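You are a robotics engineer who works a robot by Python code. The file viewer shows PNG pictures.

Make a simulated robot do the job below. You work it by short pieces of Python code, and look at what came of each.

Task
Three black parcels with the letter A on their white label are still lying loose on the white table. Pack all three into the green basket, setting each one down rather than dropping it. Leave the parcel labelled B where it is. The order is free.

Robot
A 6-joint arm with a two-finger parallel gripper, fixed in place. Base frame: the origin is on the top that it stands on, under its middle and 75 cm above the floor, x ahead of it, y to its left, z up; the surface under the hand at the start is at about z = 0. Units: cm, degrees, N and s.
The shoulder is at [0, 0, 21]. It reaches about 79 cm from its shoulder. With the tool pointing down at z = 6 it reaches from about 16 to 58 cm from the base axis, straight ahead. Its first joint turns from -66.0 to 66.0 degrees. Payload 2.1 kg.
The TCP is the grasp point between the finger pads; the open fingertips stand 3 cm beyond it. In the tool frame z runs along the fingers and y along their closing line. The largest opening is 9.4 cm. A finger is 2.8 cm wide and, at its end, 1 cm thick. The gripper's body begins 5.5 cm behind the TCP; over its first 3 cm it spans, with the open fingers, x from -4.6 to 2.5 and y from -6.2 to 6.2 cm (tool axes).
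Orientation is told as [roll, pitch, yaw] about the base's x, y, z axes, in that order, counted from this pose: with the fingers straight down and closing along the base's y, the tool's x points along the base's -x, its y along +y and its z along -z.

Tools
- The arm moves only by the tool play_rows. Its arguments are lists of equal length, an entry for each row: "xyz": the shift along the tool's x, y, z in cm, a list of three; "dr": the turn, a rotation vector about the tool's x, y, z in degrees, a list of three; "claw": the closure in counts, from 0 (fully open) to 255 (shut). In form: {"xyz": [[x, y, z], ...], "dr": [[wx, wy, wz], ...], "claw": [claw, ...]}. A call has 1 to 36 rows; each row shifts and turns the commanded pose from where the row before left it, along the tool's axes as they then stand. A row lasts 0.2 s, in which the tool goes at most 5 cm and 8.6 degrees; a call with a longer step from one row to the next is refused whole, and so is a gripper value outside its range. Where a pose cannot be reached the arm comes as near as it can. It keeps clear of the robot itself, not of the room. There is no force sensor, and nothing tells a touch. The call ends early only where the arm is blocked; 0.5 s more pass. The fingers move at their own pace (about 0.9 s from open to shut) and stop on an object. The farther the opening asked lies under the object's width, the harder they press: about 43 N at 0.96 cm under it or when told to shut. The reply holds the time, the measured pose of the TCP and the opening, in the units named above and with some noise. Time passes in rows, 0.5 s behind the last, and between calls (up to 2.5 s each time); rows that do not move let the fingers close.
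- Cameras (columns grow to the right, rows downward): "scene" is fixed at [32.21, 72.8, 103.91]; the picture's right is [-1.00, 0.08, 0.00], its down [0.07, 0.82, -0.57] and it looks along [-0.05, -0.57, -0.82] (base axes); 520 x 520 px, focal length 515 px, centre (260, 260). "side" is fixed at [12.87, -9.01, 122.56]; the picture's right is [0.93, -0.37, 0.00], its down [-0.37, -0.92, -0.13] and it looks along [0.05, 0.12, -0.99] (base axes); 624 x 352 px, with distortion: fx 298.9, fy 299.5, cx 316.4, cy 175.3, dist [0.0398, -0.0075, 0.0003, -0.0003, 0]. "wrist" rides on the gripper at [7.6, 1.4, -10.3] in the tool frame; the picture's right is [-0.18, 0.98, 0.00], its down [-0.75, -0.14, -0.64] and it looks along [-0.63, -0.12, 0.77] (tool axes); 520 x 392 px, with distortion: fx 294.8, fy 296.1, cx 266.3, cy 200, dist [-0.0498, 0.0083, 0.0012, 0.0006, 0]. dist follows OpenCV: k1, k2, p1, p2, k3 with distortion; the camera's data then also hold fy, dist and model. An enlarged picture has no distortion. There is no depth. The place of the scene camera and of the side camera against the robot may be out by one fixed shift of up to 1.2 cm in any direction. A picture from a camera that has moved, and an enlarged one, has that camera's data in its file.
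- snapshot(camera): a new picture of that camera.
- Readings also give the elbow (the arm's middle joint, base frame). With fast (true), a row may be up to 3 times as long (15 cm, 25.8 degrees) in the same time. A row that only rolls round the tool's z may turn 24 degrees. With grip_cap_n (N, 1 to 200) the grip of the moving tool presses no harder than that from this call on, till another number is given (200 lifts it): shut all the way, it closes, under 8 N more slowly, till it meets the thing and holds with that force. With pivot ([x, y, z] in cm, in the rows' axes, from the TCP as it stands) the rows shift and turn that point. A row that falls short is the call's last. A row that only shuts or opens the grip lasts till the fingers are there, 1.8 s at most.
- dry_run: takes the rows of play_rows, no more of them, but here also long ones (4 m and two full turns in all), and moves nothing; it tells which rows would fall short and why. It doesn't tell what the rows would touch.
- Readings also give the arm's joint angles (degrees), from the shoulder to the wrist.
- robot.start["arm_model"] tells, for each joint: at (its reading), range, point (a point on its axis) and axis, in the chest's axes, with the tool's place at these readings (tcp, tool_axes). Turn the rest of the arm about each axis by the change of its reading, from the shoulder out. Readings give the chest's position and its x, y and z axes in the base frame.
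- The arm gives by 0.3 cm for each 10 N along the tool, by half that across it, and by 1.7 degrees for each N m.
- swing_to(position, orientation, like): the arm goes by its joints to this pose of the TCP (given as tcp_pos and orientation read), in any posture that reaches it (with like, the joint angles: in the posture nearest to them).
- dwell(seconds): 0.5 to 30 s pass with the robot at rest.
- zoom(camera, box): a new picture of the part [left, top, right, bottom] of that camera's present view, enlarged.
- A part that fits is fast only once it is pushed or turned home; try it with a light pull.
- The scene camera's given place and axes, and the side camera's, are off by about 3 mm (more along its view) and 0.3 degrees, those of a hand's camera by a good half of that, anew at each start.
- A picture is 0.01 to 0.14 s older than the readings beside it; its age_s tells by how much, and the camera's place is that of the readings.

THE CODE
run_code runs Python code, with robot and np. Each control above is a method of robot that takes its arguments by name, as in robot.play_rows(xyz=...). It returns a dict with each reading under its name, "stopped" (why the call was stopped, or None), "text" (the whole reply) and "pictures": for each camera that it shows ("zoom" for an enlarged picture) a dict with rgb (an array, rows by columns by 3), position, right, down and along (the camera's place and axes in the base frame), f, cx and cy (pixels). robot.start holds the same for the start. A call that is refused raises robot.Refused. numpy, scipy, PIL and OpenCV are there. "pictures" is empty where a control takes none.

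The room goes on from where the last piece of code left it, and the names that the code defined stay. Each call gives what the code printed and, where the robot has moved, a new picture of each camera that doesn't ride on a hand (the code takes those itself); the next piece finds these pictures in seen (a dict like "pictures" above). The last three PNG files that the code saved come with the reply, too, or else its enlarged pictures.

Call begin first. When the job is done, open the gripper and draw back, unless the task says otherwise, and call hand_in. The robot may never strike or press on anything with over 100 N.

Request:
begin()

```text
The code runs in /workdir/runs/start0.
t: 0.0
tcp_pos: [31.1, -19.76, 36.25]
orientation: [-0.1, 0.0, 0.0]
finger_gap: 9.38
joint angles: [32.4, 9.1, 0.0, 66.1, -0.1, 89.9, -32.4]
elbow: [3.33, -1.79, 45.73]
chest position: [-0.04, 0.05, 20.92]
chest axes: [[1.0, 0.0, 0.0], [0.0, 1.0, 0.0], [0.0, 0.0, 1.0]]
at 0 s; pictures: scene, side
```

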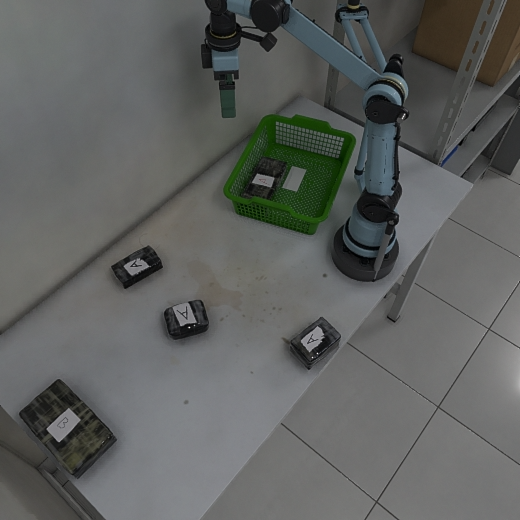

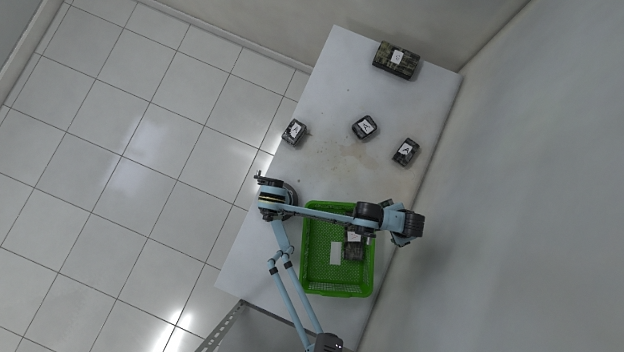

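```python
print(robot.start.keys())
print(robot.start['text'])
print(robot.start['arm_model'])
for k,v in robot.start['pictures'].items():
    print(k,{a:b for a,b in v.items() if a!='rgb'})
from PIL import Image
r=robot.zoom(camera='scene',box=[210,100,370,260]); Image.fromarray(r['pictures']['zoom']['rgb']).save('a.png')
r=robot.zoom(camera='scene',box=[90,220,230,360]); Image.fromarray(r['pictures']['zoom']['rgb']).save('b.png')
r=robot.snapshot(camera='wrist'); Image.fromarray(r['pictures']['wrist']['rgb']).save('c.png')
print({a:b for a,b in r['pictures']['wrist'].items() if a!='rgb'})
```

```text
dict_keys(['stopped', 'text', 't', 'tcp_pos', 'orientation', 'finger_gap', 'joint angles', 'elbow', 'chest position', 'chest axes', 'pictures', 'arm_model'])
t: 0.0
tcp_pos: [31.1, -19.76, 36.25]
orientation: [-0.1, 0.0, 0.0]
finger_gap: 9.38
joint angles: [32.4, 9.1, 0.0, 66.1, -0.1, 89.9, -32.4]
elbow: [3.33, -1.79, 45.73]
chest position: [-0.04, 0.05, 20.92]
chest axes: [[1.0, 0.0, 0.0], [0.0, 1.0, 0.0], [0.0, 0.0, 1.0]]
{'at': [32.43, 9.08, 0.0, 66.08, -0.06, 89.95, -32.41], 'range': [[-64.0, 64.0], [-52.0, 84.0], [0.0, 0.0], [28.0, 167.0], [-164.0, 164.0], [-115.0, 115.0], [-172.0, 172.0]], 'point': [[0.0, 0.0, -11.0], [0.0, 0.0, 0.0], [1.0, -0.64, 7.41], [3.33, -2.12, 24.69], [22.62, -14.37, 34.82], [31.06, -19.74, 34.82], [31.06, -19.75, 28.72]], 'axis': [[0.0, 0.0, -1.0], [0.0, 0.0, 0.0], [0.0, 0.0, 0.0], [0.0, 0.0, 0.0], [0.844, -0.5363, 0.0], [0.5363, 0.844, -0.001], [0.0002, -0.0013, -1.0]], 'slides': [False, False, False, False, False, False, False], 'tcp': [31.06, -19.76, 15.22], 'tool_axes': [[-1.0, 0.0005, -0.0002], [0.0005, 1.0, -0.0013], [0.0002, -0.0013, -1.0]]}
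scene {'position': array([ 32.21,  72.8 , 103.91]), 'right': array([-0.9966,  0.0829,  0.    ]), 'down': array([ 0.068 ,  0.8171, -0.5724]), 'along': array([-0.0475, -0.5705, -0.82  ]), 'f': 515.1, 'cx': 260.0, 'cy': 260.0, 'age_s': 0.073}
wrist {'position': array([ 23.46, -18.34,  46.44]), 'right': array([ 0.1843,  0.9829, -0.0016]), 'down': array([ 0.7545, -0.1403,  0.6412]), 'along': array([ 0.6299, -0.1193, -0.7674]), 'f': 294.8, 'cx': 266.3, 'cy': 200.0, 'fy': 296.1, 'dist': array([-0.0498,  0.0083,  0.0012,  0.0006,  0.    ]), 'model': 'radial', 'age_s': 0.046}
side {'position': array([ 12.87,  -9.01, 122.56]), 'right': array([ 0.9297, -0.3684,  0.    ]), 'down': array([-0.3654, -0.9222, -0.1264]), 'along': array([ 0.0466,  0.1175, -0.992 ]), 'f': 298.9, 'cx': 316.4, 'cy': 175.3, 'fy': 299.5, 'dist': array([ 0.0398, -0.0075,  0.0003, -0.0003,  0.    ]), 'model': 'radial', 'age_s': 0.09}
{'position': array([ 23.46, -18.34,  46.44]), 'right': array([ 0.1843,  0.9829, -0.0016]), 'down': array([ 0.7545, -0.1403,  0.6412]), 'along': array([ 0.6299, -0.1193, -0.7674]), 'f': 294.8, 'cx': 266.3, 'cy': 200.0, 'fy': 296.1, 'dist': array([-0.0498,  0.0083,  0.0012,  0.0006,  0.    ]), 'model': 'radial', 'age_s': 0.046}
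at 0 s; pictures: a.png, b.png, c.png
```

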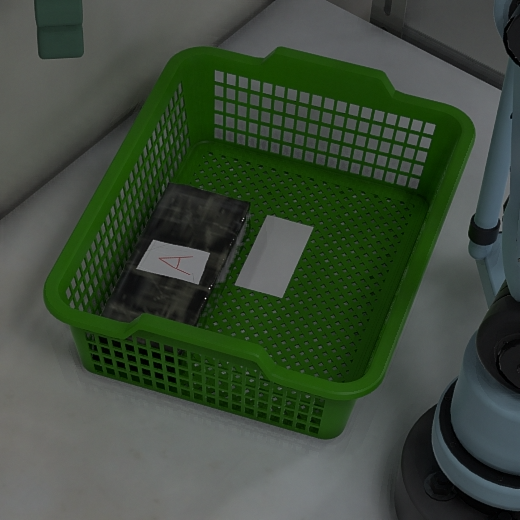

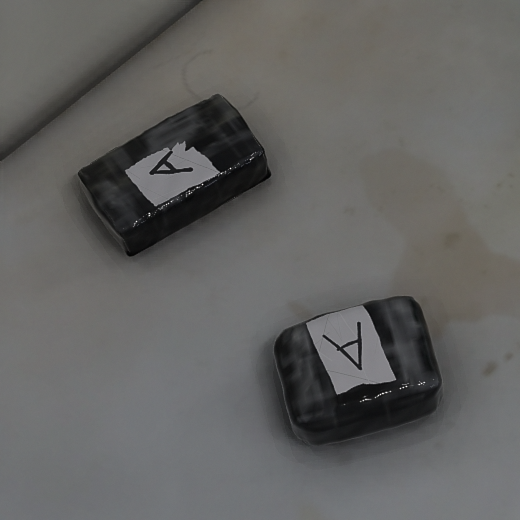

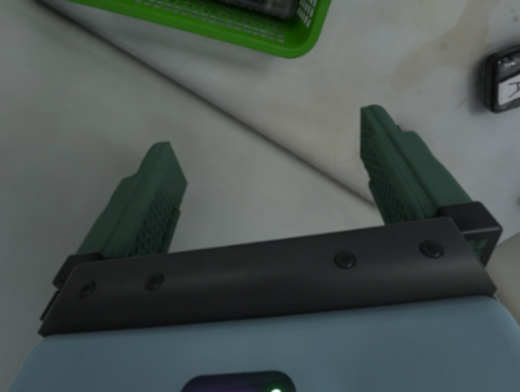

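```python
import cv2
def sv(im,n,g=1.0):
    im=(255*((im/255.)**g)).astype(np.uint8)
    Image.fromarray(im).save(n)
Z={}
def zm(cam,box,n,g=0.7):
    r=robot.zoom(camera=cam,box=box); p=r['pictures']['zoom']; Z[n]=p; sv(p['rgb'],n+'.png',g); print(n,p['rgb'].shape,{a:b for a,b in p.items() if a!='rgb'}); return p
zm('scene',[270,298,360,388],'s3')
zm('side',[270,100,430,190],'d1')
zm('side',[250,190,450,303],'d2')
```

```text
s3 (520, 520, 3) {'position': array([ 32.21,  72.8 , 103.91]), 'right': array([-0.9966,  0.0829,  0.    ]), 'down': array([ 0.068 ,  0.8171, -0.5724]), 'along': array([-0.0475, -0.5705, -0.82  ]), 'f': 2976.0, 'cx': -57.8, 'cy': -219.6, 'age_s': 0.073}
d1 (350, 624, 3) {'position': array([ 12.87,  -9.01, 122.56]), 'right': array([ 0.9297, -0.3684,  0.    ]), 'down': array([-0.3654, -0.9222, -0.1264]), 'along': array([ 0.0466,  0.1175, -0.992 ]), 'f': 1168.2, 'cx': 181.5, 'cy': 292.8, 'age_s': 0.09}
d2 (350, 624, 3) {'position': array([ 12.87,  -9.01, 122.56]), 'right': array([ 0.9297, -0.3684,  0.    ]), 'down': array([-0.3654, -0.9222, -0.1264]), 'along': array([ 0.0466,  0.1175, -0.992 ]), 'f': 934.6, 'cx': 208.1, 'cy': -45.5, 'age_s': 0.09}
at 0 s; pictures: s3.png, d1.png, d2.png
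```

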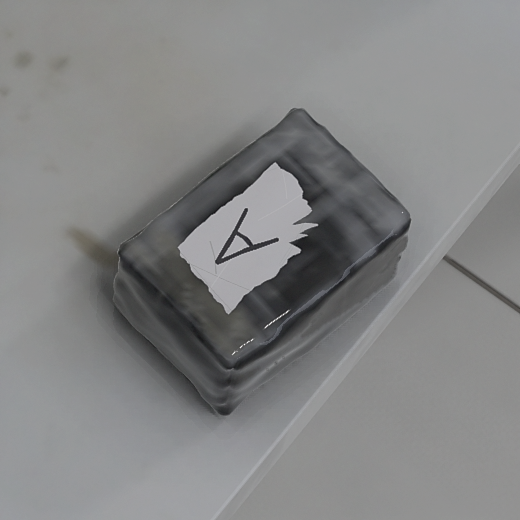

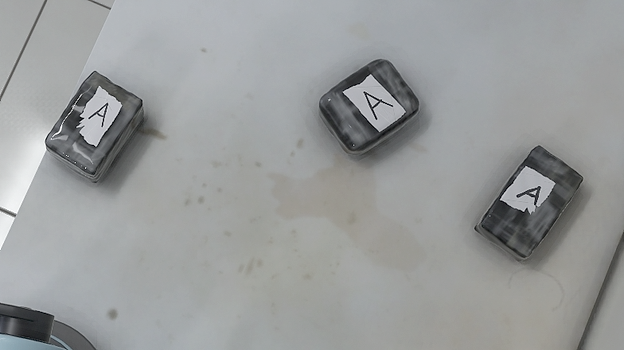

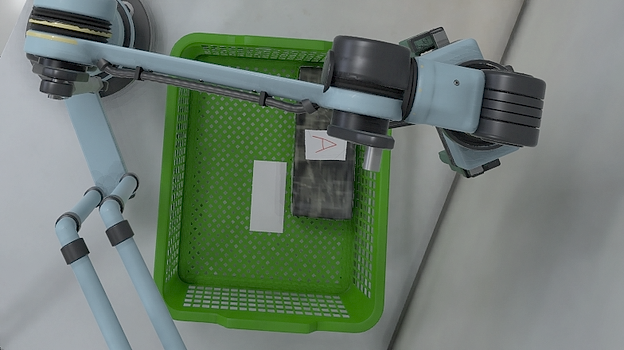

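```python
def ray(p,u,v):
    if 'dist' in p and p['dist'] is not None:
        K=np.array([[p['f'],0,p['cx']],[0,p.get('fy',p['f']),p['cy']],[0,0,1]])
        x,y=cv2.undistortPoints(np.array([[[u,v]]],float),K,np.array(p['dist']))[0,0]
    else:
        x=(u-p['cx'])/p['f'];y=(v-p['cy'])/p['f']
    d=np.array(p['along'])+x*np.array(p['right'])+y*np.array(p['down'])
    return np.array(p['position'],float),d/np.linalg.norm(d)
def onz(p,u,v,z):
    o,d=ray(p,u,v); return o+d*(z-o[2])/d[2]
def tri(*obs):
    A=np.zeros((3,3));b=np.zeros(3);rs=[]
    for p,u,v in obs:
        o,d=ray(p,u,v);M=np.eye(3)-np.outer(d,d);A+=M;b+=M@o;rs.append((o,M))
    X=np.linalg.solve(A,b);return X.round(2),[round(float(np.linalg.norm(M@(X-o))),2) for o,M in rs]
def proj(p,X):
    X=np.atleast_2d(np.array(X,float))-p['position']
    c=np.stack([X@p['right'],X@p['down'],X@p['along']],1)
    K=np.array([[p['f'],0,p['cx']],[0,p.get('fy',p['f']),p['cy']],[0,0,1]])
    d=np.array(p['dist']) if 'dist' in p else np.zeros(5)
    return cv2.projectPoints(c,np.zeros(3),np.zeros(3),K,d)[0][:,0]
zm('scene',[90,220,230,360],'s12'); zm('scene',[210,100,370,260],'sb')
s3,d1,d2,s12,sb=[Z[k] for k in ['s3','d1','d2','s12','sb']]
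print('P3 A apex',tri((s3,217,264),(d1,107,103)))
for a,b in [((300,109),(95,173)),((410,216),(46,142)),((232,367),(96,71)),((119,249),(142,101))]:
    print(' P3',tri((s3,*a),(d1,*b)))
print('P2 A apex',tri((s12,361,370),(d1,364,92)))
for a,b in [((306,322),(406,111)),((362,305),(380,132)),((395,380),(343,92)),((337,393),(371,74))]:
    print(' P2 label',tri((s12,*a),(d1,*b)))
print('P1 A apex',tri((s12,150,174),(d1,540,187)))
for a,b in [((79,172),(583,178)),((218,94),(527,257)),((263,150),(479,224)),((123,234),(538,146))]:
    print(' P1',tri((s12,*a),(d1,*b)))
print('slip')
for a,b in [((268,215),(283,233)),((314,227),(249,231)),((282,297),(254,160)),((235,285),(286,162))]:
    print(' ',tri((sb,*a),(d2,*b)))
print('parcel in basket')
for a,b in [((172,183),(352,219)),((250,203),(293,215))]:
    print(' ',tri((sb,*a),(d2,*b)))
print('handle')
for a,b in [((279,47),(309,334)),((386,73),(224,328))]:
    print(' ',tri((sb,*a),(d2,*b)))
```

```text
s12 (520, 520, 3) {'position': array([ 32.21,  72.8 , 103.91]), 'right': array([-0.9966,  0.0829,  0.    ]), 'down': array([ 0.068 ,  0.8171, -0.5724]), 'along': array([-0.0475, -0.5705, -0.82  ]), 'f': 1913.1, 'cx': 631.4, 'cy': 148.6, 'age_s': 0.073}
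sb (520, 520, 3) {'position': array([ 32.21,  72.8 , 103.91]), 'right': array([-0.9966,  0.0829,  0.    ]), 'down': array([ 0.068 ,  0.8171, -0.5724]), 'along': array([-0.0475, -0.5705, -0.82  ]), 'f': 1674.0, 'cx': 162.5, 'cy': 520.0, 'age_s': 0.073}
P3 A apex (array([18.41, 26.2 ,  5.04]), [0.11, 0.11])
 P3 (array([14.48, 19.88,  4.63]), [0.24, 0.24])
 P3 (array([11.04, 24.74,  4.77]), [0.14, 0.14])
 P3 (array([18.48, 30.  ,  4.57]), [0.24, 0.24])
 P3 (array([21.87, 25.16,  4.72]), [0.12, 0.12])
P2 A apex (array([43.82, 17.73,  3.92]), [0.19, 0.19])
 P2 label (array([47.09, 14.22,  3.96]), [0.19, 0.19])
 P2 label (array([43.76, 13.18,  3.74]), [0.18, 0.18])
 P2 label (array([41.81, 18.54,  3.88]), [0.16, 0.16])
 P2 label (array([45.2 , 19.21,  4.08]), [0.19, 0.19])
P1 A apex (array([57.33,  1.76,  2.71]), [0.15, 0.15])
 P1 (array([61.98,  1.01,  2.42]), [0.18, 0.18])
 P1 (array([53.26, -4.52,  2.37]), [0.08, 0.08])
 P1 (array([50.02,  0.49,  2.64]), [0.02, 0.02])
 P1 (array([58.94,  5.91,  2.34]), [0.25, 0.25])
slip
  (array([ 14.33, -31.33,  -0.44]), [0.01, 0.01])
  (array([ 10.46, -29.51,  -0.42]), [0.07, 0.07])
  (array([ 14.32, -21.46,  -0.19]), [0.02, 0.02])
  (array([ 18.07, -23.22,  -0.29]), [0.02, 0.02])
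parcel in basket
  (array([ 22.78, -32.24,   3.17]), [0.13, 0.13])
  (array([ 16.29, -29.1 ,   3.32]), [0.03, 0.03])
handle
  (array([ 12.72, -41.12,   9.65]), [0.0, 0.0])
  (array([  4.  , -36.89,   9.77]), [0.18, 0.18])
at 0 s; pictures: s12.png, sb.png
```

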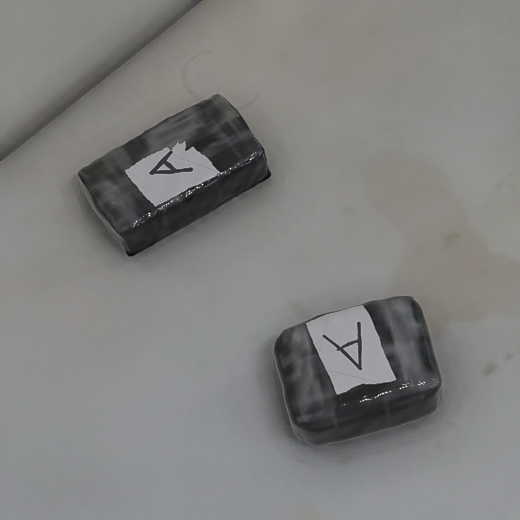

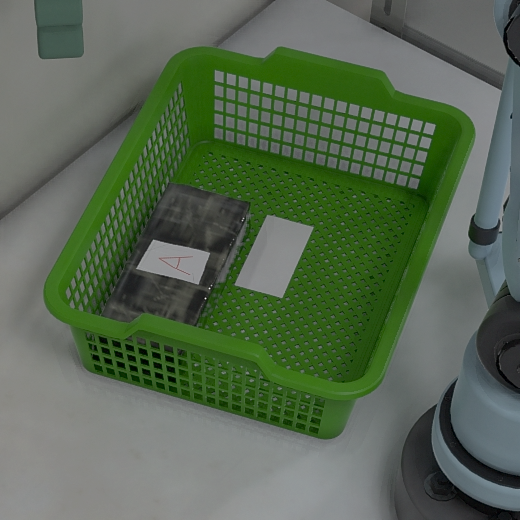

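```python
zm('scene',[180,0,480,300],'st')
zm('side',[200,160,440,352],'st2')
for n,pts,z in [('rim',[(183,42),(478,108),(372,402),(38,302)],8.5)]:
    for q in pts: print(n,onz(sb,*q,z).round(1))
for q in [(177,30),(395,50),(385,335),(152,316)]: print('rim side',onz(d2,*q,8.5).round(1))
for q in [(195,140),(428,195),(338,438),(80,368)]: print('floor',onz(sb,*q,-0.5).round(1))
```

```text
st (520, 520, 3) {'position': array([ 32.21,  72.8 , 103.91]), 'right': array([-0.9966,  0.0829,  0.    ]), 'down': array([ 0.068 ,  0.8171, -0.5724]), 'along': array([-0.0475, -0.5705, -0.82  ]), 'f': 892.8, 'cx': 138.7, 'cy': 450.7, 'age_s': 0.073}
st2 (350, 624, 3) {'position': array([ 12.87,  -9.01, 122.56]), 'right': array([ 0.9297, -0.3684,  0.    ]), 'down': array([-0.3654, -0.9222, -0.1264]), 'along': array([ 0.0466,  0.1175, -0.992 ]), 'f': 552.7, 'cx': 305.3, 'cy': 28.2, 'age_s': 0.09}
rim [ 20.7 -43.9   8.5]
rim [ -3.2 -33.4   8.5]
rim [10.5 -2.8  8.5]
rim [ 34.5 -14.6   8.5]
rim side [11.3 -2.7  8.5]
rim side [ 35.  -14.7   8.5]
rim side [ 20.9 -44.8   8.5]
rim side [ -3.6 -32.8   8.5]
floor [ 19.8 -41.3  -0.5]
floor [ -0.  -32.7  -0.5]
floor [11.7 -6.5 -0.5]
floor [ 31.6 -15.4  -0.5]
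at 0 s; pictures: st.png, st2.png
```

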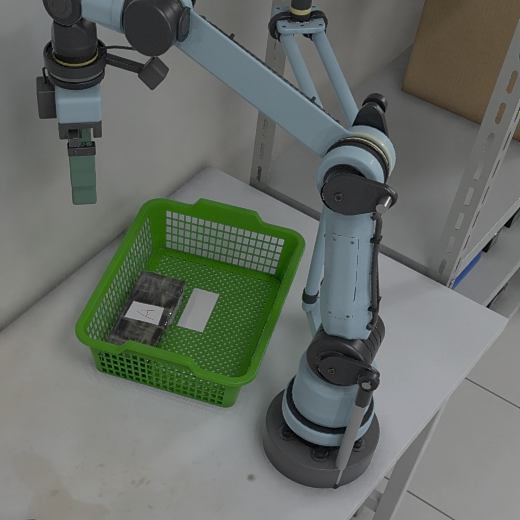

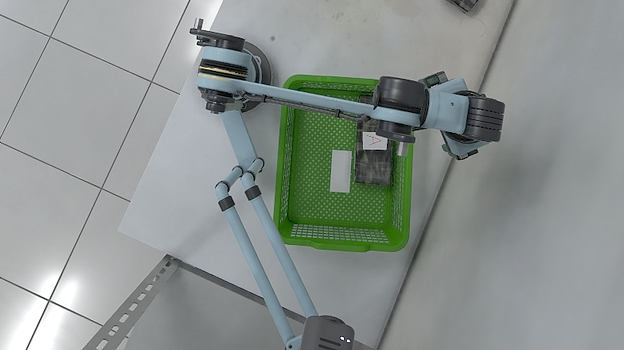

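```python
from scipy.spatial.transform import Rotation as Ro
R0=np.diag([-1.,1,-1])
def Rof(o): return Ro.from_euler('xyz',o,degrees=True).as_matrix()@R0
def Oof(R): return Ro.from_matrix(R@R0).as_euler('xyz',degrees=True)
S={'p':np.array(robot.start['tcp_pos'],float),'R':Rof(robot.start['orientation']),'claw':0}
def upd(r):
    S['p']=np.array(r['tcp_pos'],float);S['R']=Rof(r['orientation']);S['last']=r
def show(r):
    print('t',r.get('t'),'pos',r['tcp_pos'],'ori',r['orientation'],'gap',r['finger_gap'],'J',r['joint angles'],'stop',r['stopped'])
def mkrows(path,p0,Rs,claw):
    xyz=[];dr=[];p=p0.copy();R=Rs.copy()
    for q,Q in path:
        xyz.append((R.T@(q-p)).tolist());dr.append(Ro.from_matrix(R.T@Q).as_rotvec(degrees=True).tolist());p=q;R=Q
    return dict(xyz=xyz,dr=dr,claw=[int(claw)]*len(xyz))
def seg(p0,Ra,p1,Rb,v=3.0,w=6.0):
    p1=np.array(p1,float);rv=Ro.from_matrix(Ra.T@Rb).as_rotvec()
    n=int(np.ceil(max(np.linalg.norm(p1-p0)/v,np.degrees(np.linalg.norm(rv))/w,1)))
    ws=np.ones(n) if n<3 else np.r_[0.35,0.7,np.ones(n-2),0.7,0.35]
    ss=np.cumsum(ws)/ws.sum()
    return [(p0+(p1-p0)*s,Ra@Ro.from_rotvec(rv*s).as_matrix()) for s in ss]
def goto(p,o=None,v=3.0,w=6.0,claw=None,dry=False,quiet=False,**kw):
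    Rb=S['R'] if o is None else (o if np.shape(o)==(3,3) else Rof(o))
    c=S['claw'] if claw is None else claw
    rows=mkrows(seg(S['p'],S['R'],p,Rb,v,w),S['p'],S['R'],c)
    if dry:
        rows=mkrows([(np.array(p,float),Rb)],S['p'],S['R'],c)
        r=robot.dry_run(**rows);print(r['text']);return r
    n=len(rows['xyz'])
    for i in range(0,n,36):
        r=robot.play_rows(**{k:x[i:i+36] for k,x in rows.items()},**kw);upd(r);S['claw']=c
        if r['stopped']: print(r['text']);break
    if not quiet: show(r)
    return r
def grip(c,**kw):
    r=robot.play_rows(xyz=[[0,0,0]]*3,dr=[[0,0,0]]*3,claw=[int(c)]*3,**kw);upd(r);S['claw']=c;show(r);return r
def snap(n,cam='wrist',g=0.7,sc=2):
    p=robot.snapshot(camera=cam)['pictures'][cam];Z[n]=p
    sv(cv2.resize(p['rgb'],None,fx=sc,fy=sc,interpolation=cv2.INTER_CUBIC),n+'.png',g);return p
st,st2=Z['st'],Z['st2']
print('stand joint',tri((st,311,298),(st2,253,193)), 'head',tri((st,300,12),(st2,312,335)))
sc0=robot.start['pictures']['scene'];sd0=robot.start['pictures']['side']
print('wall',[onz(d1,*q,-0.7).round(1) for q in [(622,235),(582,345)]],[onz(d2,*q,-0.7).round(1) for q in [(455,180),(390,340)]])
print('P2',[onz(s12,*q,3.7).round(1) for q in [(272,333),(416,292),(443,385),(296,428)]])
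print('P2',[onz(d1,*q,3.7).round(1) for q in [(423,105),(353,156),(316,98),(384,55)]])
goto([15.4,-34.1,10],[0,0,-26],dry=True)
goto([17,-33,10],[0,0,-26],dry=True)
goto([56,0.7,4],[0,0,32],dry=True)
goto([16.5,25,5],[0,0,35],dry=True)
goto([17,-13.5,5],[0,0,-26],dry=True);
```

```text
stand joint (array([ -3.57, -23.35,   3.78]), [0.91, 0.91]) head (array([  1.59, -39.79,  40.54]), [0.08, 0.08])
wall [array([64.8, -6. , -0.7]), array([ 56. , -15.2,  -0.7])] [array([ 37.5, -33.4,  -0.7]), array([ 21.9, -48.5,  -0.7])]
P2 [array([49. , 14.7,  3.7]), array([40.3, 12.6,  3.7]), array([38.9, 19.1,  3.7]), array([47.4, 21.2,  3.7])]
P2 [array([49.3, 14.2,  3.7]), array([40.3, 11.8,  3.7]), array([39.1, 19. ,  3.7]), array([47.6, 20.7,  3.7])]
would fall short: row 1 (row 1: joint 1 at its end (1 is at the shoulder); short by 1.8 cm and 1.0 degrees; no clear posture reaches the last pose from here; it does with the tool turned by [-13.0, 7.0, 0.0] degrees about the base axes)
every row is in reach
every row is in reach
every row is in reach
every row is in reach
at 0 s; pictures: scene, side
```

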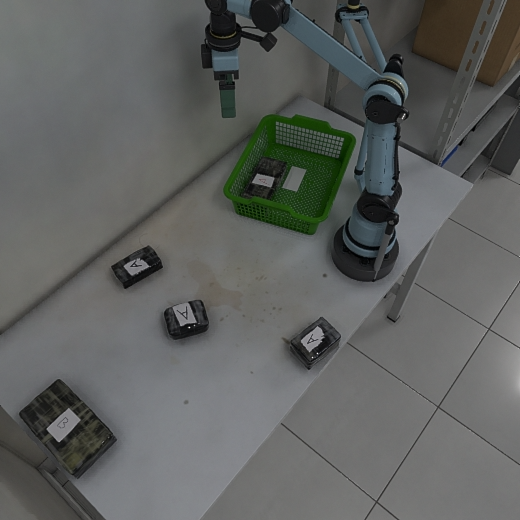

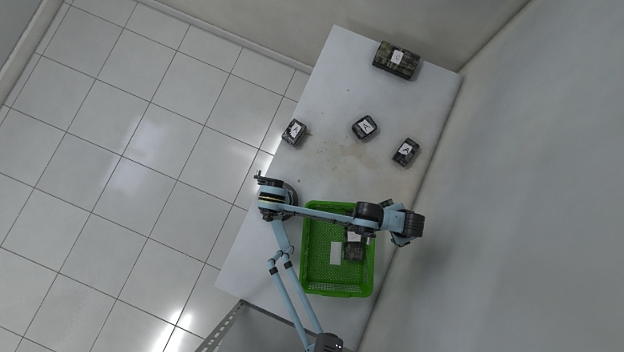

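```python
goto([22,-14,31],[0,0,-116],v=3,w=7)
p=snap('w1')
```

```text
t 4.3 pos [21.88, -14.02, 30.95] ori [0.0, -0.2, -116.0] gap 9.38 J [32.5, -19.2, 0.0, 76.2, -0.2, 89.9, 83.5] stop None
at 4 s; pictures: scene, side, w1.png
```

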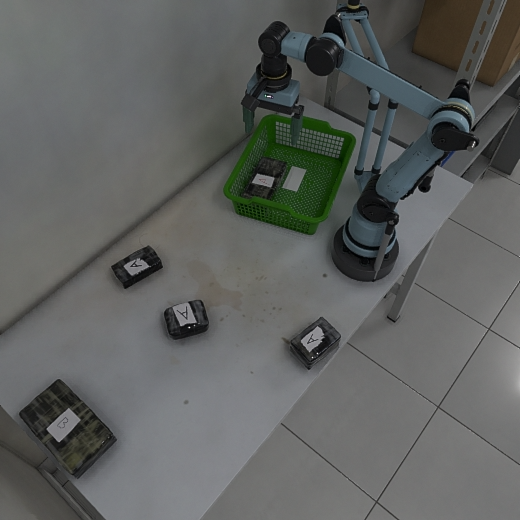

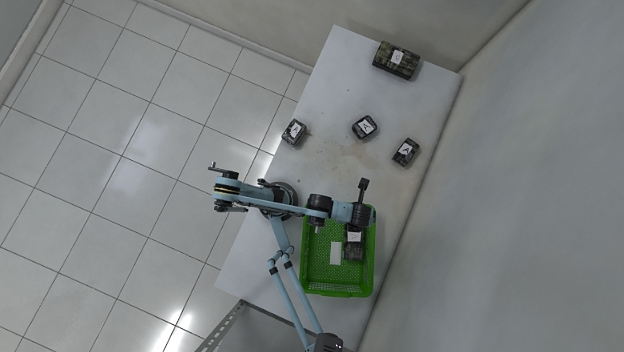

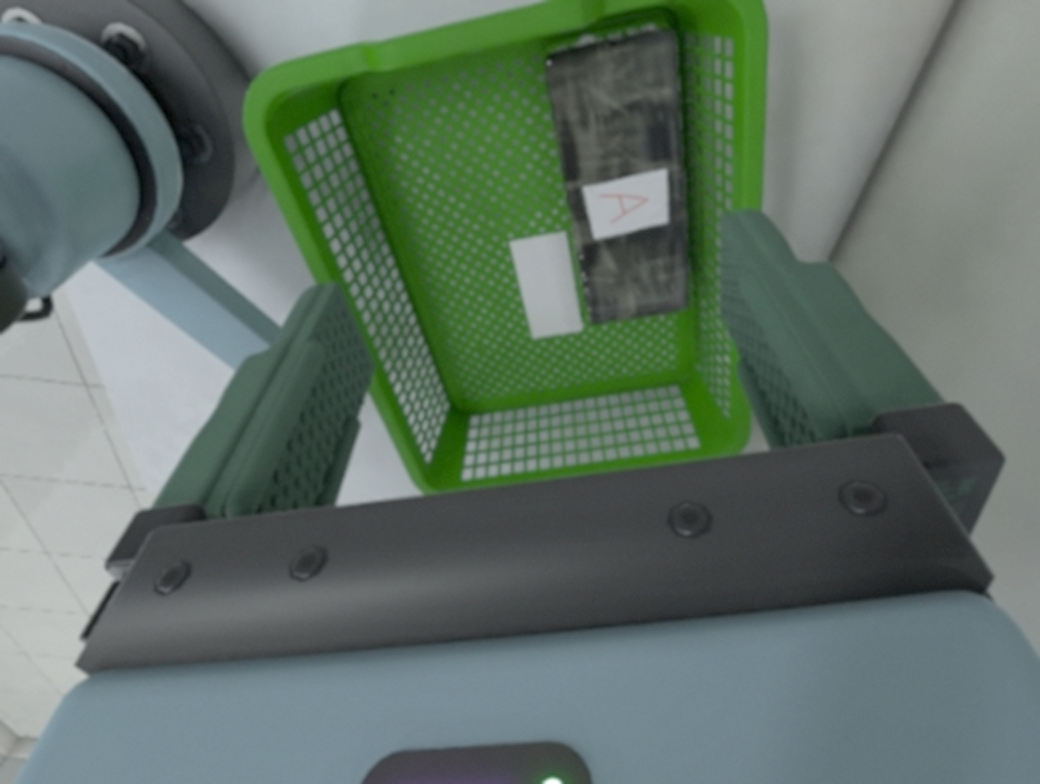

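```python
def zw(n,box=[0,0,520,392],g=0.7):
    r=robot.zoom(camera='wrist',box=box);p=r['pictures']['zoom'];Z[n]=p;sv(p['rgb'],n+'.png',g);return p
zw('w1z',[200,0,400,200])
goto([17.5,-17,20],[0,0,-116],v=3,w=7)
snap('w2'); zw('w2z',[230,0,450,200]);
```

```text
t 6.1 pos [17.8, -16.88, 19.86] ori [-0.1, 0.4, -115.9] gap 9.38 J [44.1, -23.9, 0.0, 100.2, 0.4, 90.2, 71.8] stop None
at 6 s; pictures: scene, side, w1z.png, w2.png, w2z.png
```

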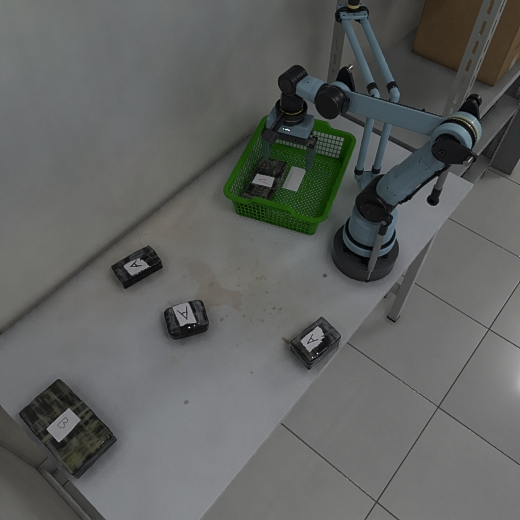

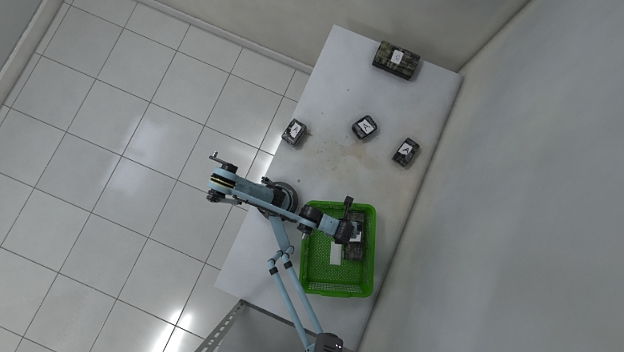

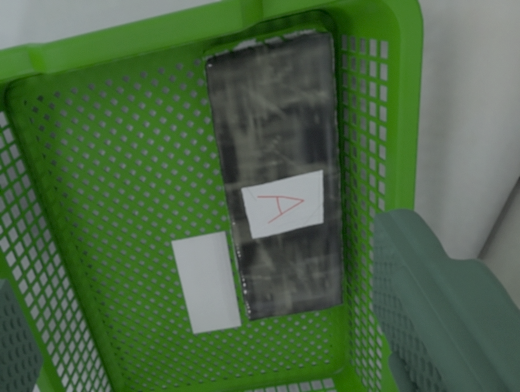

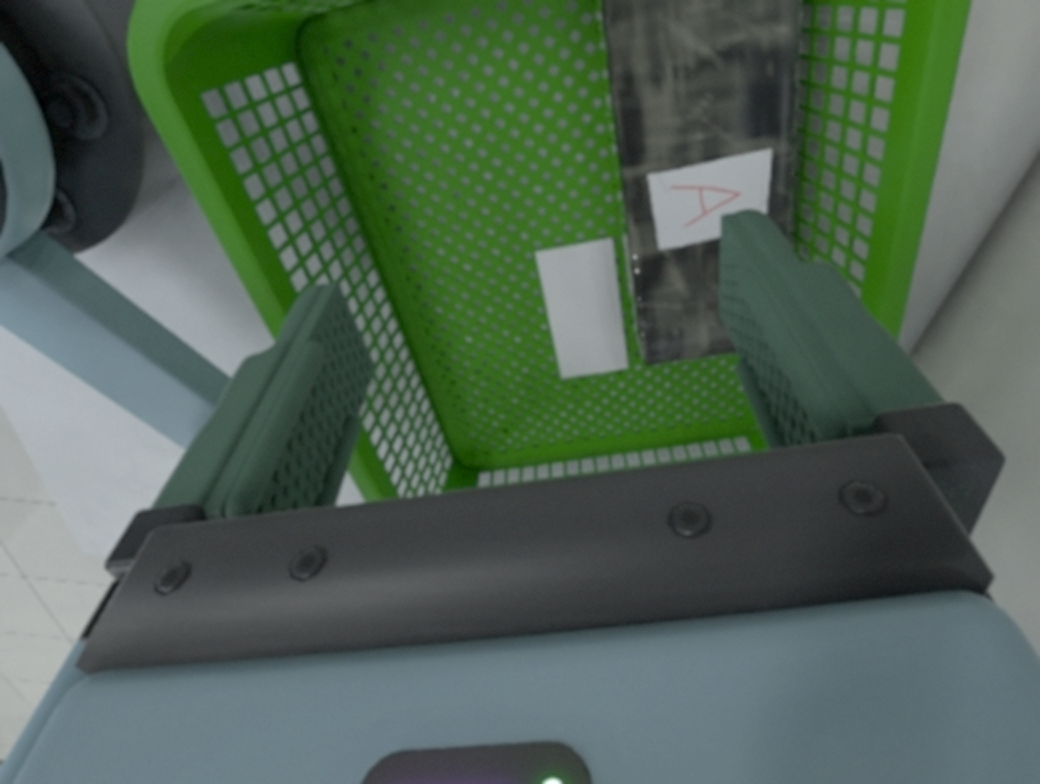

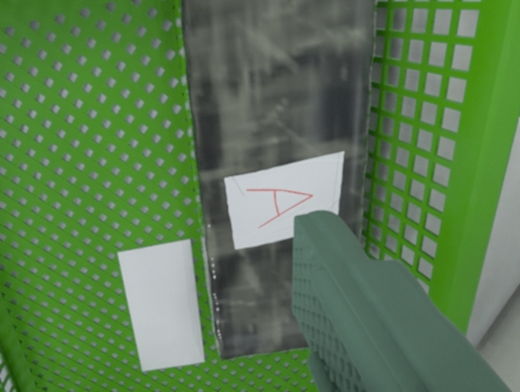

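```python
r=robot.dwell(seconds=0.5);upd(r);show(r)
goto([17.5,-17,25],None)
goto([23,-29,25],[0,0,-206],v=3,w=7,dry=True)
goto([15,-24,24],[0,0,-26],v=3,w=7)
r=robot.dwell(seconds=0.5);upd(r);show(r)
snap('w3');
```

```text
t 6.6 pos [17.81, -16.88, 19.9] ori [-0.1, 0.4, -116.0] gap 9.38 J [44.0, -23.9, 0.0, 100.1, 0.3, 90.2, 71.9] stop None
t 7.4 pos [17.18, -17.06, 25.1] ori [-0.1, 0.4, -116.0] gap 9.38 J [45.3, -25.6, 0.0, 87.4, 0.3, 90.2, 70.7] stop None
every row is in reach
t 10.9 pos [15.11, -23.95, 24.05] ori [-0.5, 0.1, -26.0] gap 9.38 J [57.5, -15.5, 0.0, 93.2, -0.3, 89.8, -31.4] stop None
t 11.4 pos [15.12, -23.94, 24.05] ori [-0.3, 0.0, -26.2] gap 9.38 J [57.4, -15.5, 0.0, 93.3, -0.3, 89.8, -31.3] stop None
at 11 s; pictures: scene, side, w3.png
```

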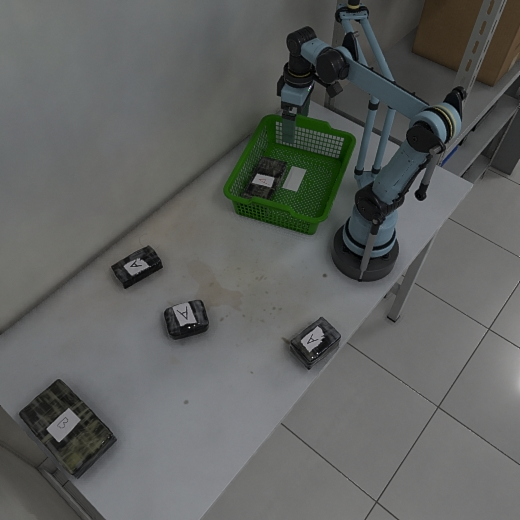

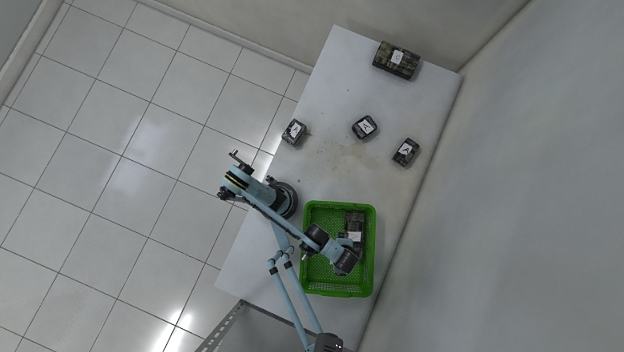

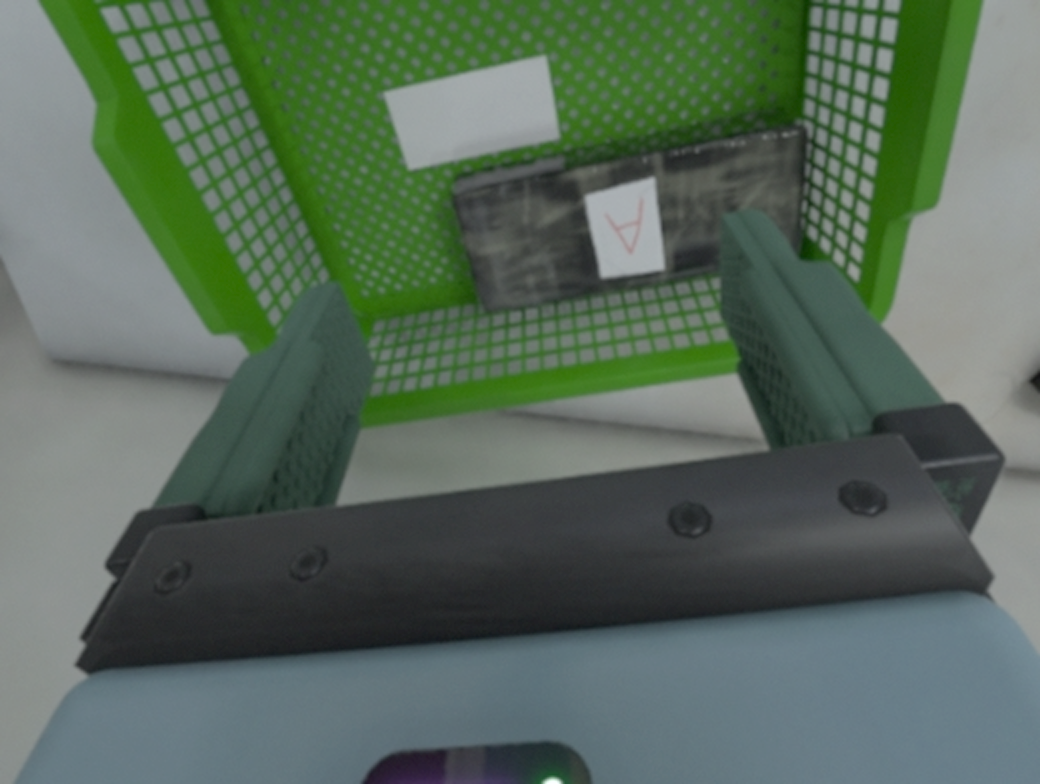

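```python
def upd(r):
    S['mp']=np.array(r['tcp_pos'],float);S['mR']=Rof(r['orientation']);S['last']=r
def goto(p,o=None,v=3.0,w=6.0,claw=None,dry=False,quiet=False,**kw):
    Rb=S['R'] if o is None else (o if np.shape(o)==(3,3) else Rof(o))
    c=S['claw'] if claw is None else claw
    if dry:
        rows=mkrows([(np.array(p,float),Rb)],S['p'],S['R'],c)
        r=robot.dry_run(**rows);print(r['text']);return r
    rows=mkrows(seg(S['p'],S['R'],p,Rb,v,w),S['p'],S['R'],c)
    n=len(rows['xyz'])
    for i in range(0,n,36):
        r=robot.play_rows(**{k:x[i:i+36] for k,x in rows.items()},**kw);upd(r);S['claw']=c
        if r['stopped']:
            print(r['text']);S['p']=S['mp'].copy();S['R']=S['mR'].copy();raise RuntimeError('stopped')
    S['p']=np.array(p,float);S['R']=Rb
    if np.linalg.norm(S['p']-S['mp'])>0.7: print('OFF',r['text'])
    if not quiet: show(r)
    return r
S['p']=np.array([15.13,-24.04,24.05]);S['R']=Rof([-0.2,0,-26.05])
def W(n,u,v): return (Z[n],u/2-0.25,v/2-0.25)
def W(n,u,v): return (Z[n],u/2,v/2)
sl=[[(510,240),(536,251),(546,56)],[(566,231),(612,238),(560,139)],[(582,330),(628,368),(410,170)],[(532,339),(561,378),(384,92)]]
fx=[(14.32,-21.46,-0.19),(18.07,-23.22,-.29),(14.33,-31.33,-.44),(10.46,-29.51,-.42)]
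for a,f in zip(sl,fx):
    X,e=tri(W('w1',*a[0]),W('w2',*a[1]),W('w3',*a[2]));print(X,e,(X-f).round(2))
print('A apex',tri(W('w1',648,201),W('w2',740,194),W('w3',632,254)),tri((sb,159,260),(d2,337,144)))
print('label',tri(W('w1',582,187),W('w2',647,174),W('w3',655,177)),tri(W('w1',668,169),W('w2',772,149),W('w3',665,271)))
print('parcel corners',tri(W('w1',592,324),W('w2',645,364),W('w3',453,188)),tri(W('w1',691,307),W('w3',487,311)),tri(W('w1',549,58),W('w3',803,128)))
print('handle',tri(W('w1',376,50),W('w1',376,50),(sb,268,355)))
```

```text
[ 13.77 -22.29   0.12] [0.09, 0.08, 0.09] [-0.55 -0.83  0.31]
[ 17.55 -24.1    0.26] [0.05, 0.08, 0.07] [-0.52 -0.88  0.55]
[ 13.79 -31.91   0.49] [0.06, 0.03, 0.04] [-0.54 -0.58  0.93]
[  9.96 -30.13   0.48] [0.02, 0.04, 0.05] [-0.5  -0.62  0.9 ]
A apex (array([ 23.87, -23.86,   4.38]), [0.01, 0.04, 0.02]) (array([ 24.59, -23.07,   3.45]), [0.07, 0.07])
label (array([ 20.95, -20.71,   4.21]), [0.03, 0.04, 0.07]) (array([ 25.87, -22.88,   4.31]), [0.03, 0.07, 0.06])
parcel corners (array([ 15.57, -29.86,   3.64]), [0.17, 0.13, 0.28]) (array([ 22.36, -33.08,   3.55]), [0.08, 0.08]) (array([ 23.48, -13.59,   3.47]), [0.01, 0.01])
handle (array([17.56, -7.41,  9.13]), [0.06, 0.06, 0.13])
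at 11 s; pictures: none, as the robot has not moved
```

```python
SH=np.array([-0.55,-0.7,0.8])
def fixp(p):
    q=dict(p);q['position']=np.array(p['position'])+SH;return q
def rect(p,c,ang,z,hw=20,s=14,g=0.7,step=5):
    a=np.radians(ang);U=np.array([np.cos(a),np.sin(a),0]);V=np.array([-np.sin(a),np.cos(a),0])
    n=int(2*hw*s);uu,vv=np.meshgrid((np.arange(n)+.5)/s-hw,hw-(np.arange(n)+.5)/s)
    X=np.array([c[0],c[1],z])+uu[...,None]*U+vv[...,None]*V
    m=proj(p,X.reshape(-1,3)).reshape(n,n,2).astype(np.float32)-0.5
    im=cv2.remap(p['rgb'],m[...,0],m[...,1],cv2.INTER_CUBIC)
    im=(255*(im/255.)**g).astype(np.uint8).copy();ov=im.copy()
    for k in np.arange(-(hw//step)*step,hw+.01,step):
        x=int((k+hw)*s);col=(255,0,0) if k==0 else (255,255,0)
        cv2.line(ov,(x,0),(x,n),col,1);cv2.line(ov,(0,x),(n,x),col,1)
        cv2.putText(ov,'%g'%k,(x+2,12),0,0.4,(255,0,255),1);cv2.putText(ov,'%g'%(-k),(2,x-2),0,0.4,(255,0,255),1)
    return cv2.addWeighted(ov,.55,im,.45,0)
BC=np.array([15.35,-24.4]);BA=-25.5
Image.fromarray(np.hstack([rect(Z['w1'],BC,BA,0.35),rect(Z['w1'],BC,BA,9.3)])).save('a.png')
Image.fromarray(np.hstack([rect(Z['w3'],BC,BA,0.35),rect(Z['w3'],BC,BA,9.3)])).save('b.png')
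Image.fromarray(np.hstack([rect(fixp(sb),BC,BA,9.3),rect(fixp(d2),BC,BA,9.3)])).save('c.png')
```

```text
at 11 s; pictures: a.png, b.png, c.png
```

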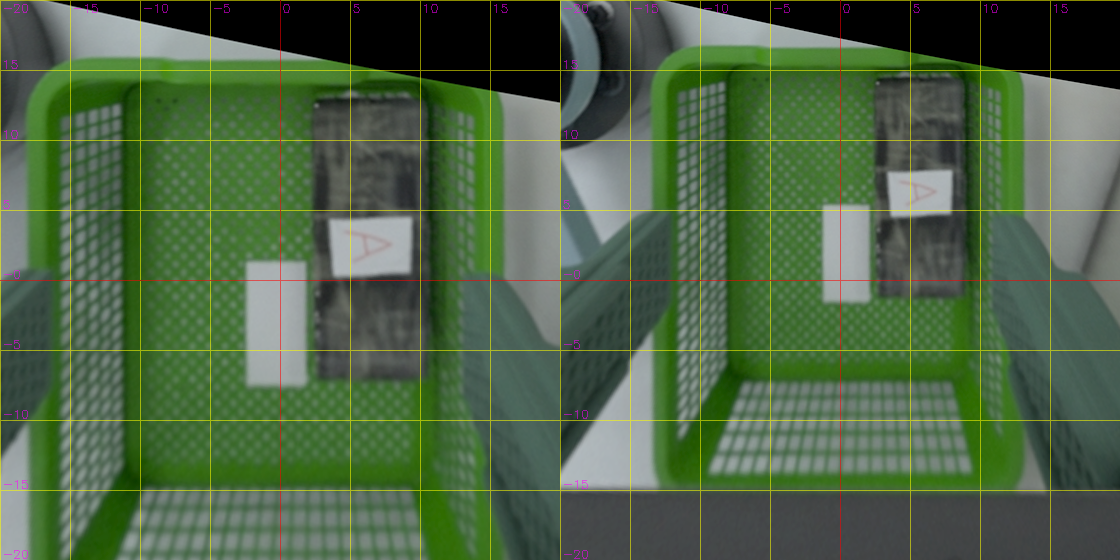

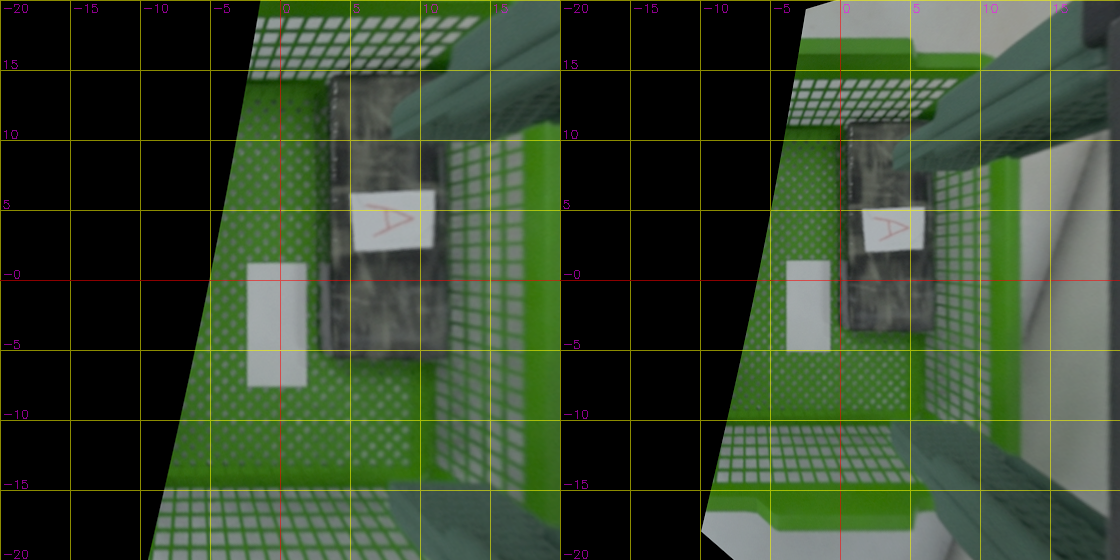

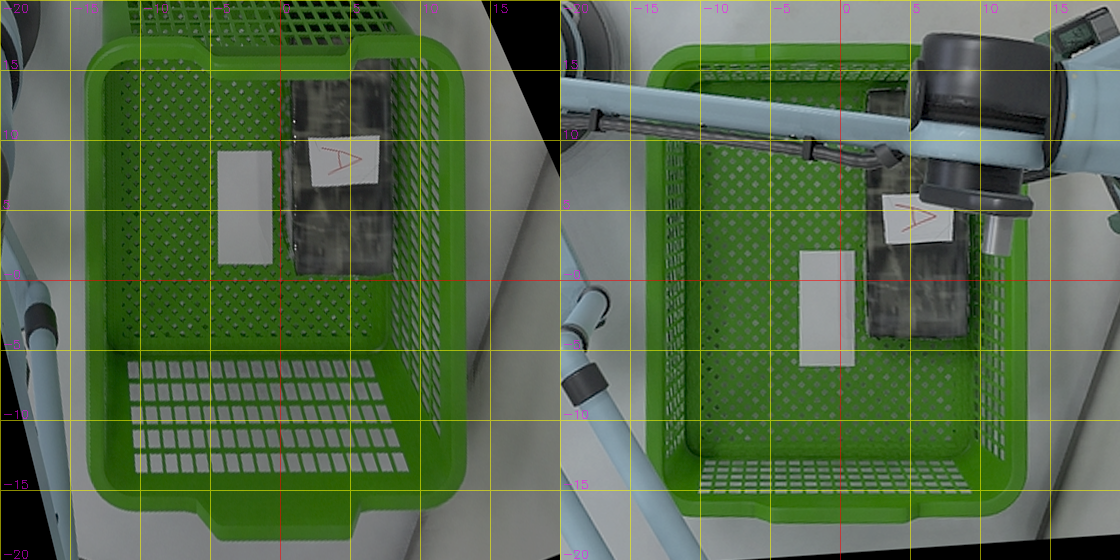

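```python
a=np.radians(BA);U=np.array([np.cos(a),np.sin(a),0]);V=np.array([-np.sin(a),np.cos(a),0])
def B(u,v,z): return np.array([BC[0],BC[1],z])+u*U+v*V
def toB(p): d=np.array(p)-np.array([BC[0],BC[1],0]);return np.array([d@U,d@V,d[2]]).round(2)
def RT(yaw,t): return Rof([0,0,yaw])@Ro.from_euler('y',t,degrees=True).as_matrix()
for (u,v,z,t) in [(-1.5,-8.1,4.2,25),(-2,-8.1,4.2,25),(-2.5,-8.1,4.2,25),(-1.5,-8.1,16,25),(-2.5,-8.1,4.2,28),(-3.5,0.5,5,0),(-3.5,0.5,18,0),(-4,9.2,5.8,0),(-4,9.2,18,0)]:
    print((u,v,z,t),B(u,v,z).round(1),end=' ');goto(B(u,v,z),RT(BA,t),dry=True)
goto([53,-1,16],RT(-148,25),dry=True);
```

```text
(-1.5, -8.1, 4.2, 25) [ 10.5 -31.1   4.2] every row is in reach
(-2, -8.1, 4.2, 25) [ 10.1 -30.8   4.2] every row is in reach
(-2.5, -8.1, 4.2, 25) [  9.6 -30.6   4.2] every row is in reach
(-1.5, -8.1, 16, 25) [ 10.5 -31.1  16. ] every row is in reach
(-2.5, -8.1, 4.2, 28) [  9.6 -30.6   4.2] every row is in reach
(-3.5, 0.5, 5, 0) [ 12.4 -22.4   5. ] every row is in reach
(-3.5, 0.5, 18, 0) [ 12.4 -22.4  18. ] every row is in reach
(-4, 9.2, 5.8, 0) [ 15.7 -14.4   5.8] every row is in reach
(-4, 9.2, 18, 0) [ 15.7 -14.4  18. ] every row is in reach
every row is in reach
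at 11 s; pictures: scene, side
```

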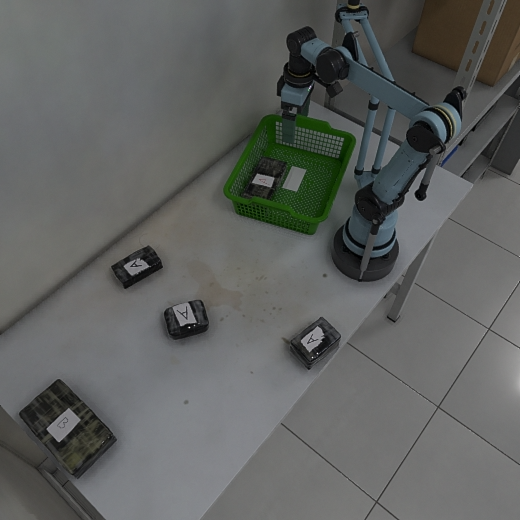

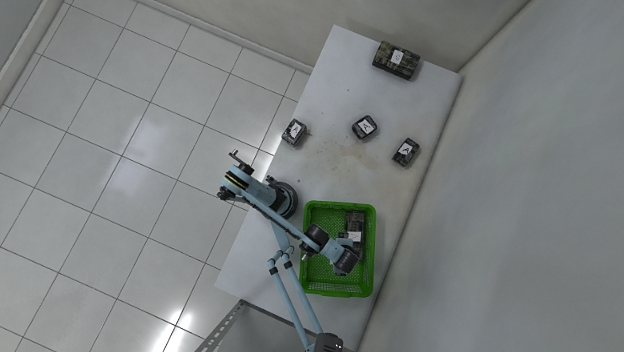

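```python
goto([30,-10,25],RT(-90,5),v=3,w=7)
goto([49.5,-3.7,16],RT(-148,25),v=3,w=7)
snap('p1a');
```

```text
t 14.1 pos [29.84, -9.77, 24.97] ori [-0.3, 5.1, -89.9] gap 9.38 J [21.1, -6.4, 0.0, 93.0, 4.6, 92.1, 68.9] stop None
t 16.6 pos [49.37, -3.82, 16.05] ori [-0.2, 24.9, -147.9] gap 9.38 J [10.8, 24.7, 0.0, 113.6, 17.7, 72.2, 134.2] stop None
at 17 s; pictures: scene, side, p1a.png
```

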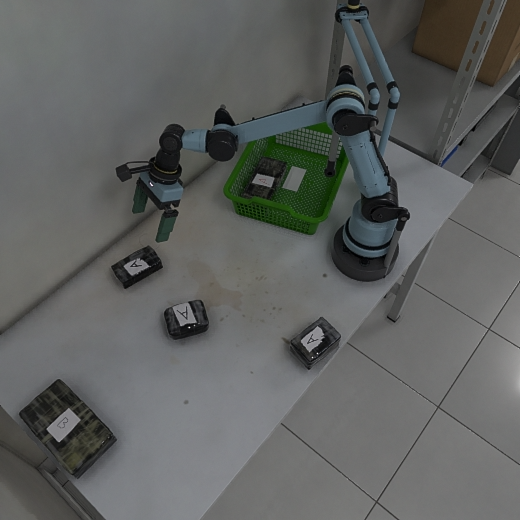

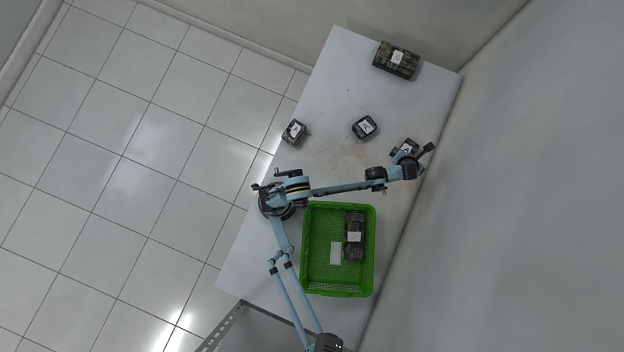

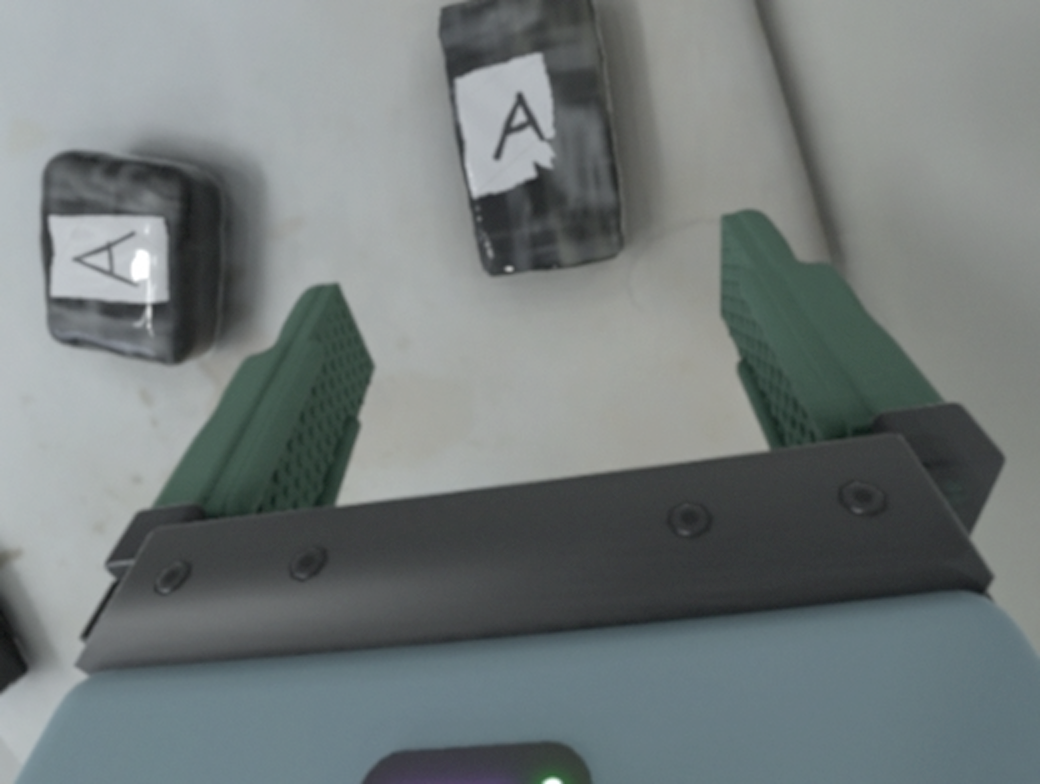

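```python
goto([54.5,-0.6,12],RT(-148,25),v=2)
snap('p1b')
print(tri(W('p1a',520,94),(fixp(s12),150,174),(fixp(d1),540,187)))
print(tri(W('p1a',75,259),(fixp(s12),361,370),(fixp(d1),364,92)))
Image.fromarray(np.hstack([rect(Z['p1a'],[55.5,0],32,3.2,hw=8,s=32,step=2),rect(Z['p1b'],[55.5,0],32,3.2,hw=8,s=32,step=2)])).save('a.png')
```

```text
t 18.1 pos [54.56, -0.6, 11.97] ori [-0.2, 24.9, -147.8] gap 9.38 J [6.0, 38.1, 0.0, 116.1, 16.1, 70.8, 139.0] stop None
(array([56.72,  0.93,  3.34]), [0.26, 0.07, 0.29])
(array([43.3 , 16.85,  4.22]), [0.24, 0.17, 0.36])
at 18 s; pictures: scene, side, p1b.png, a.png
```

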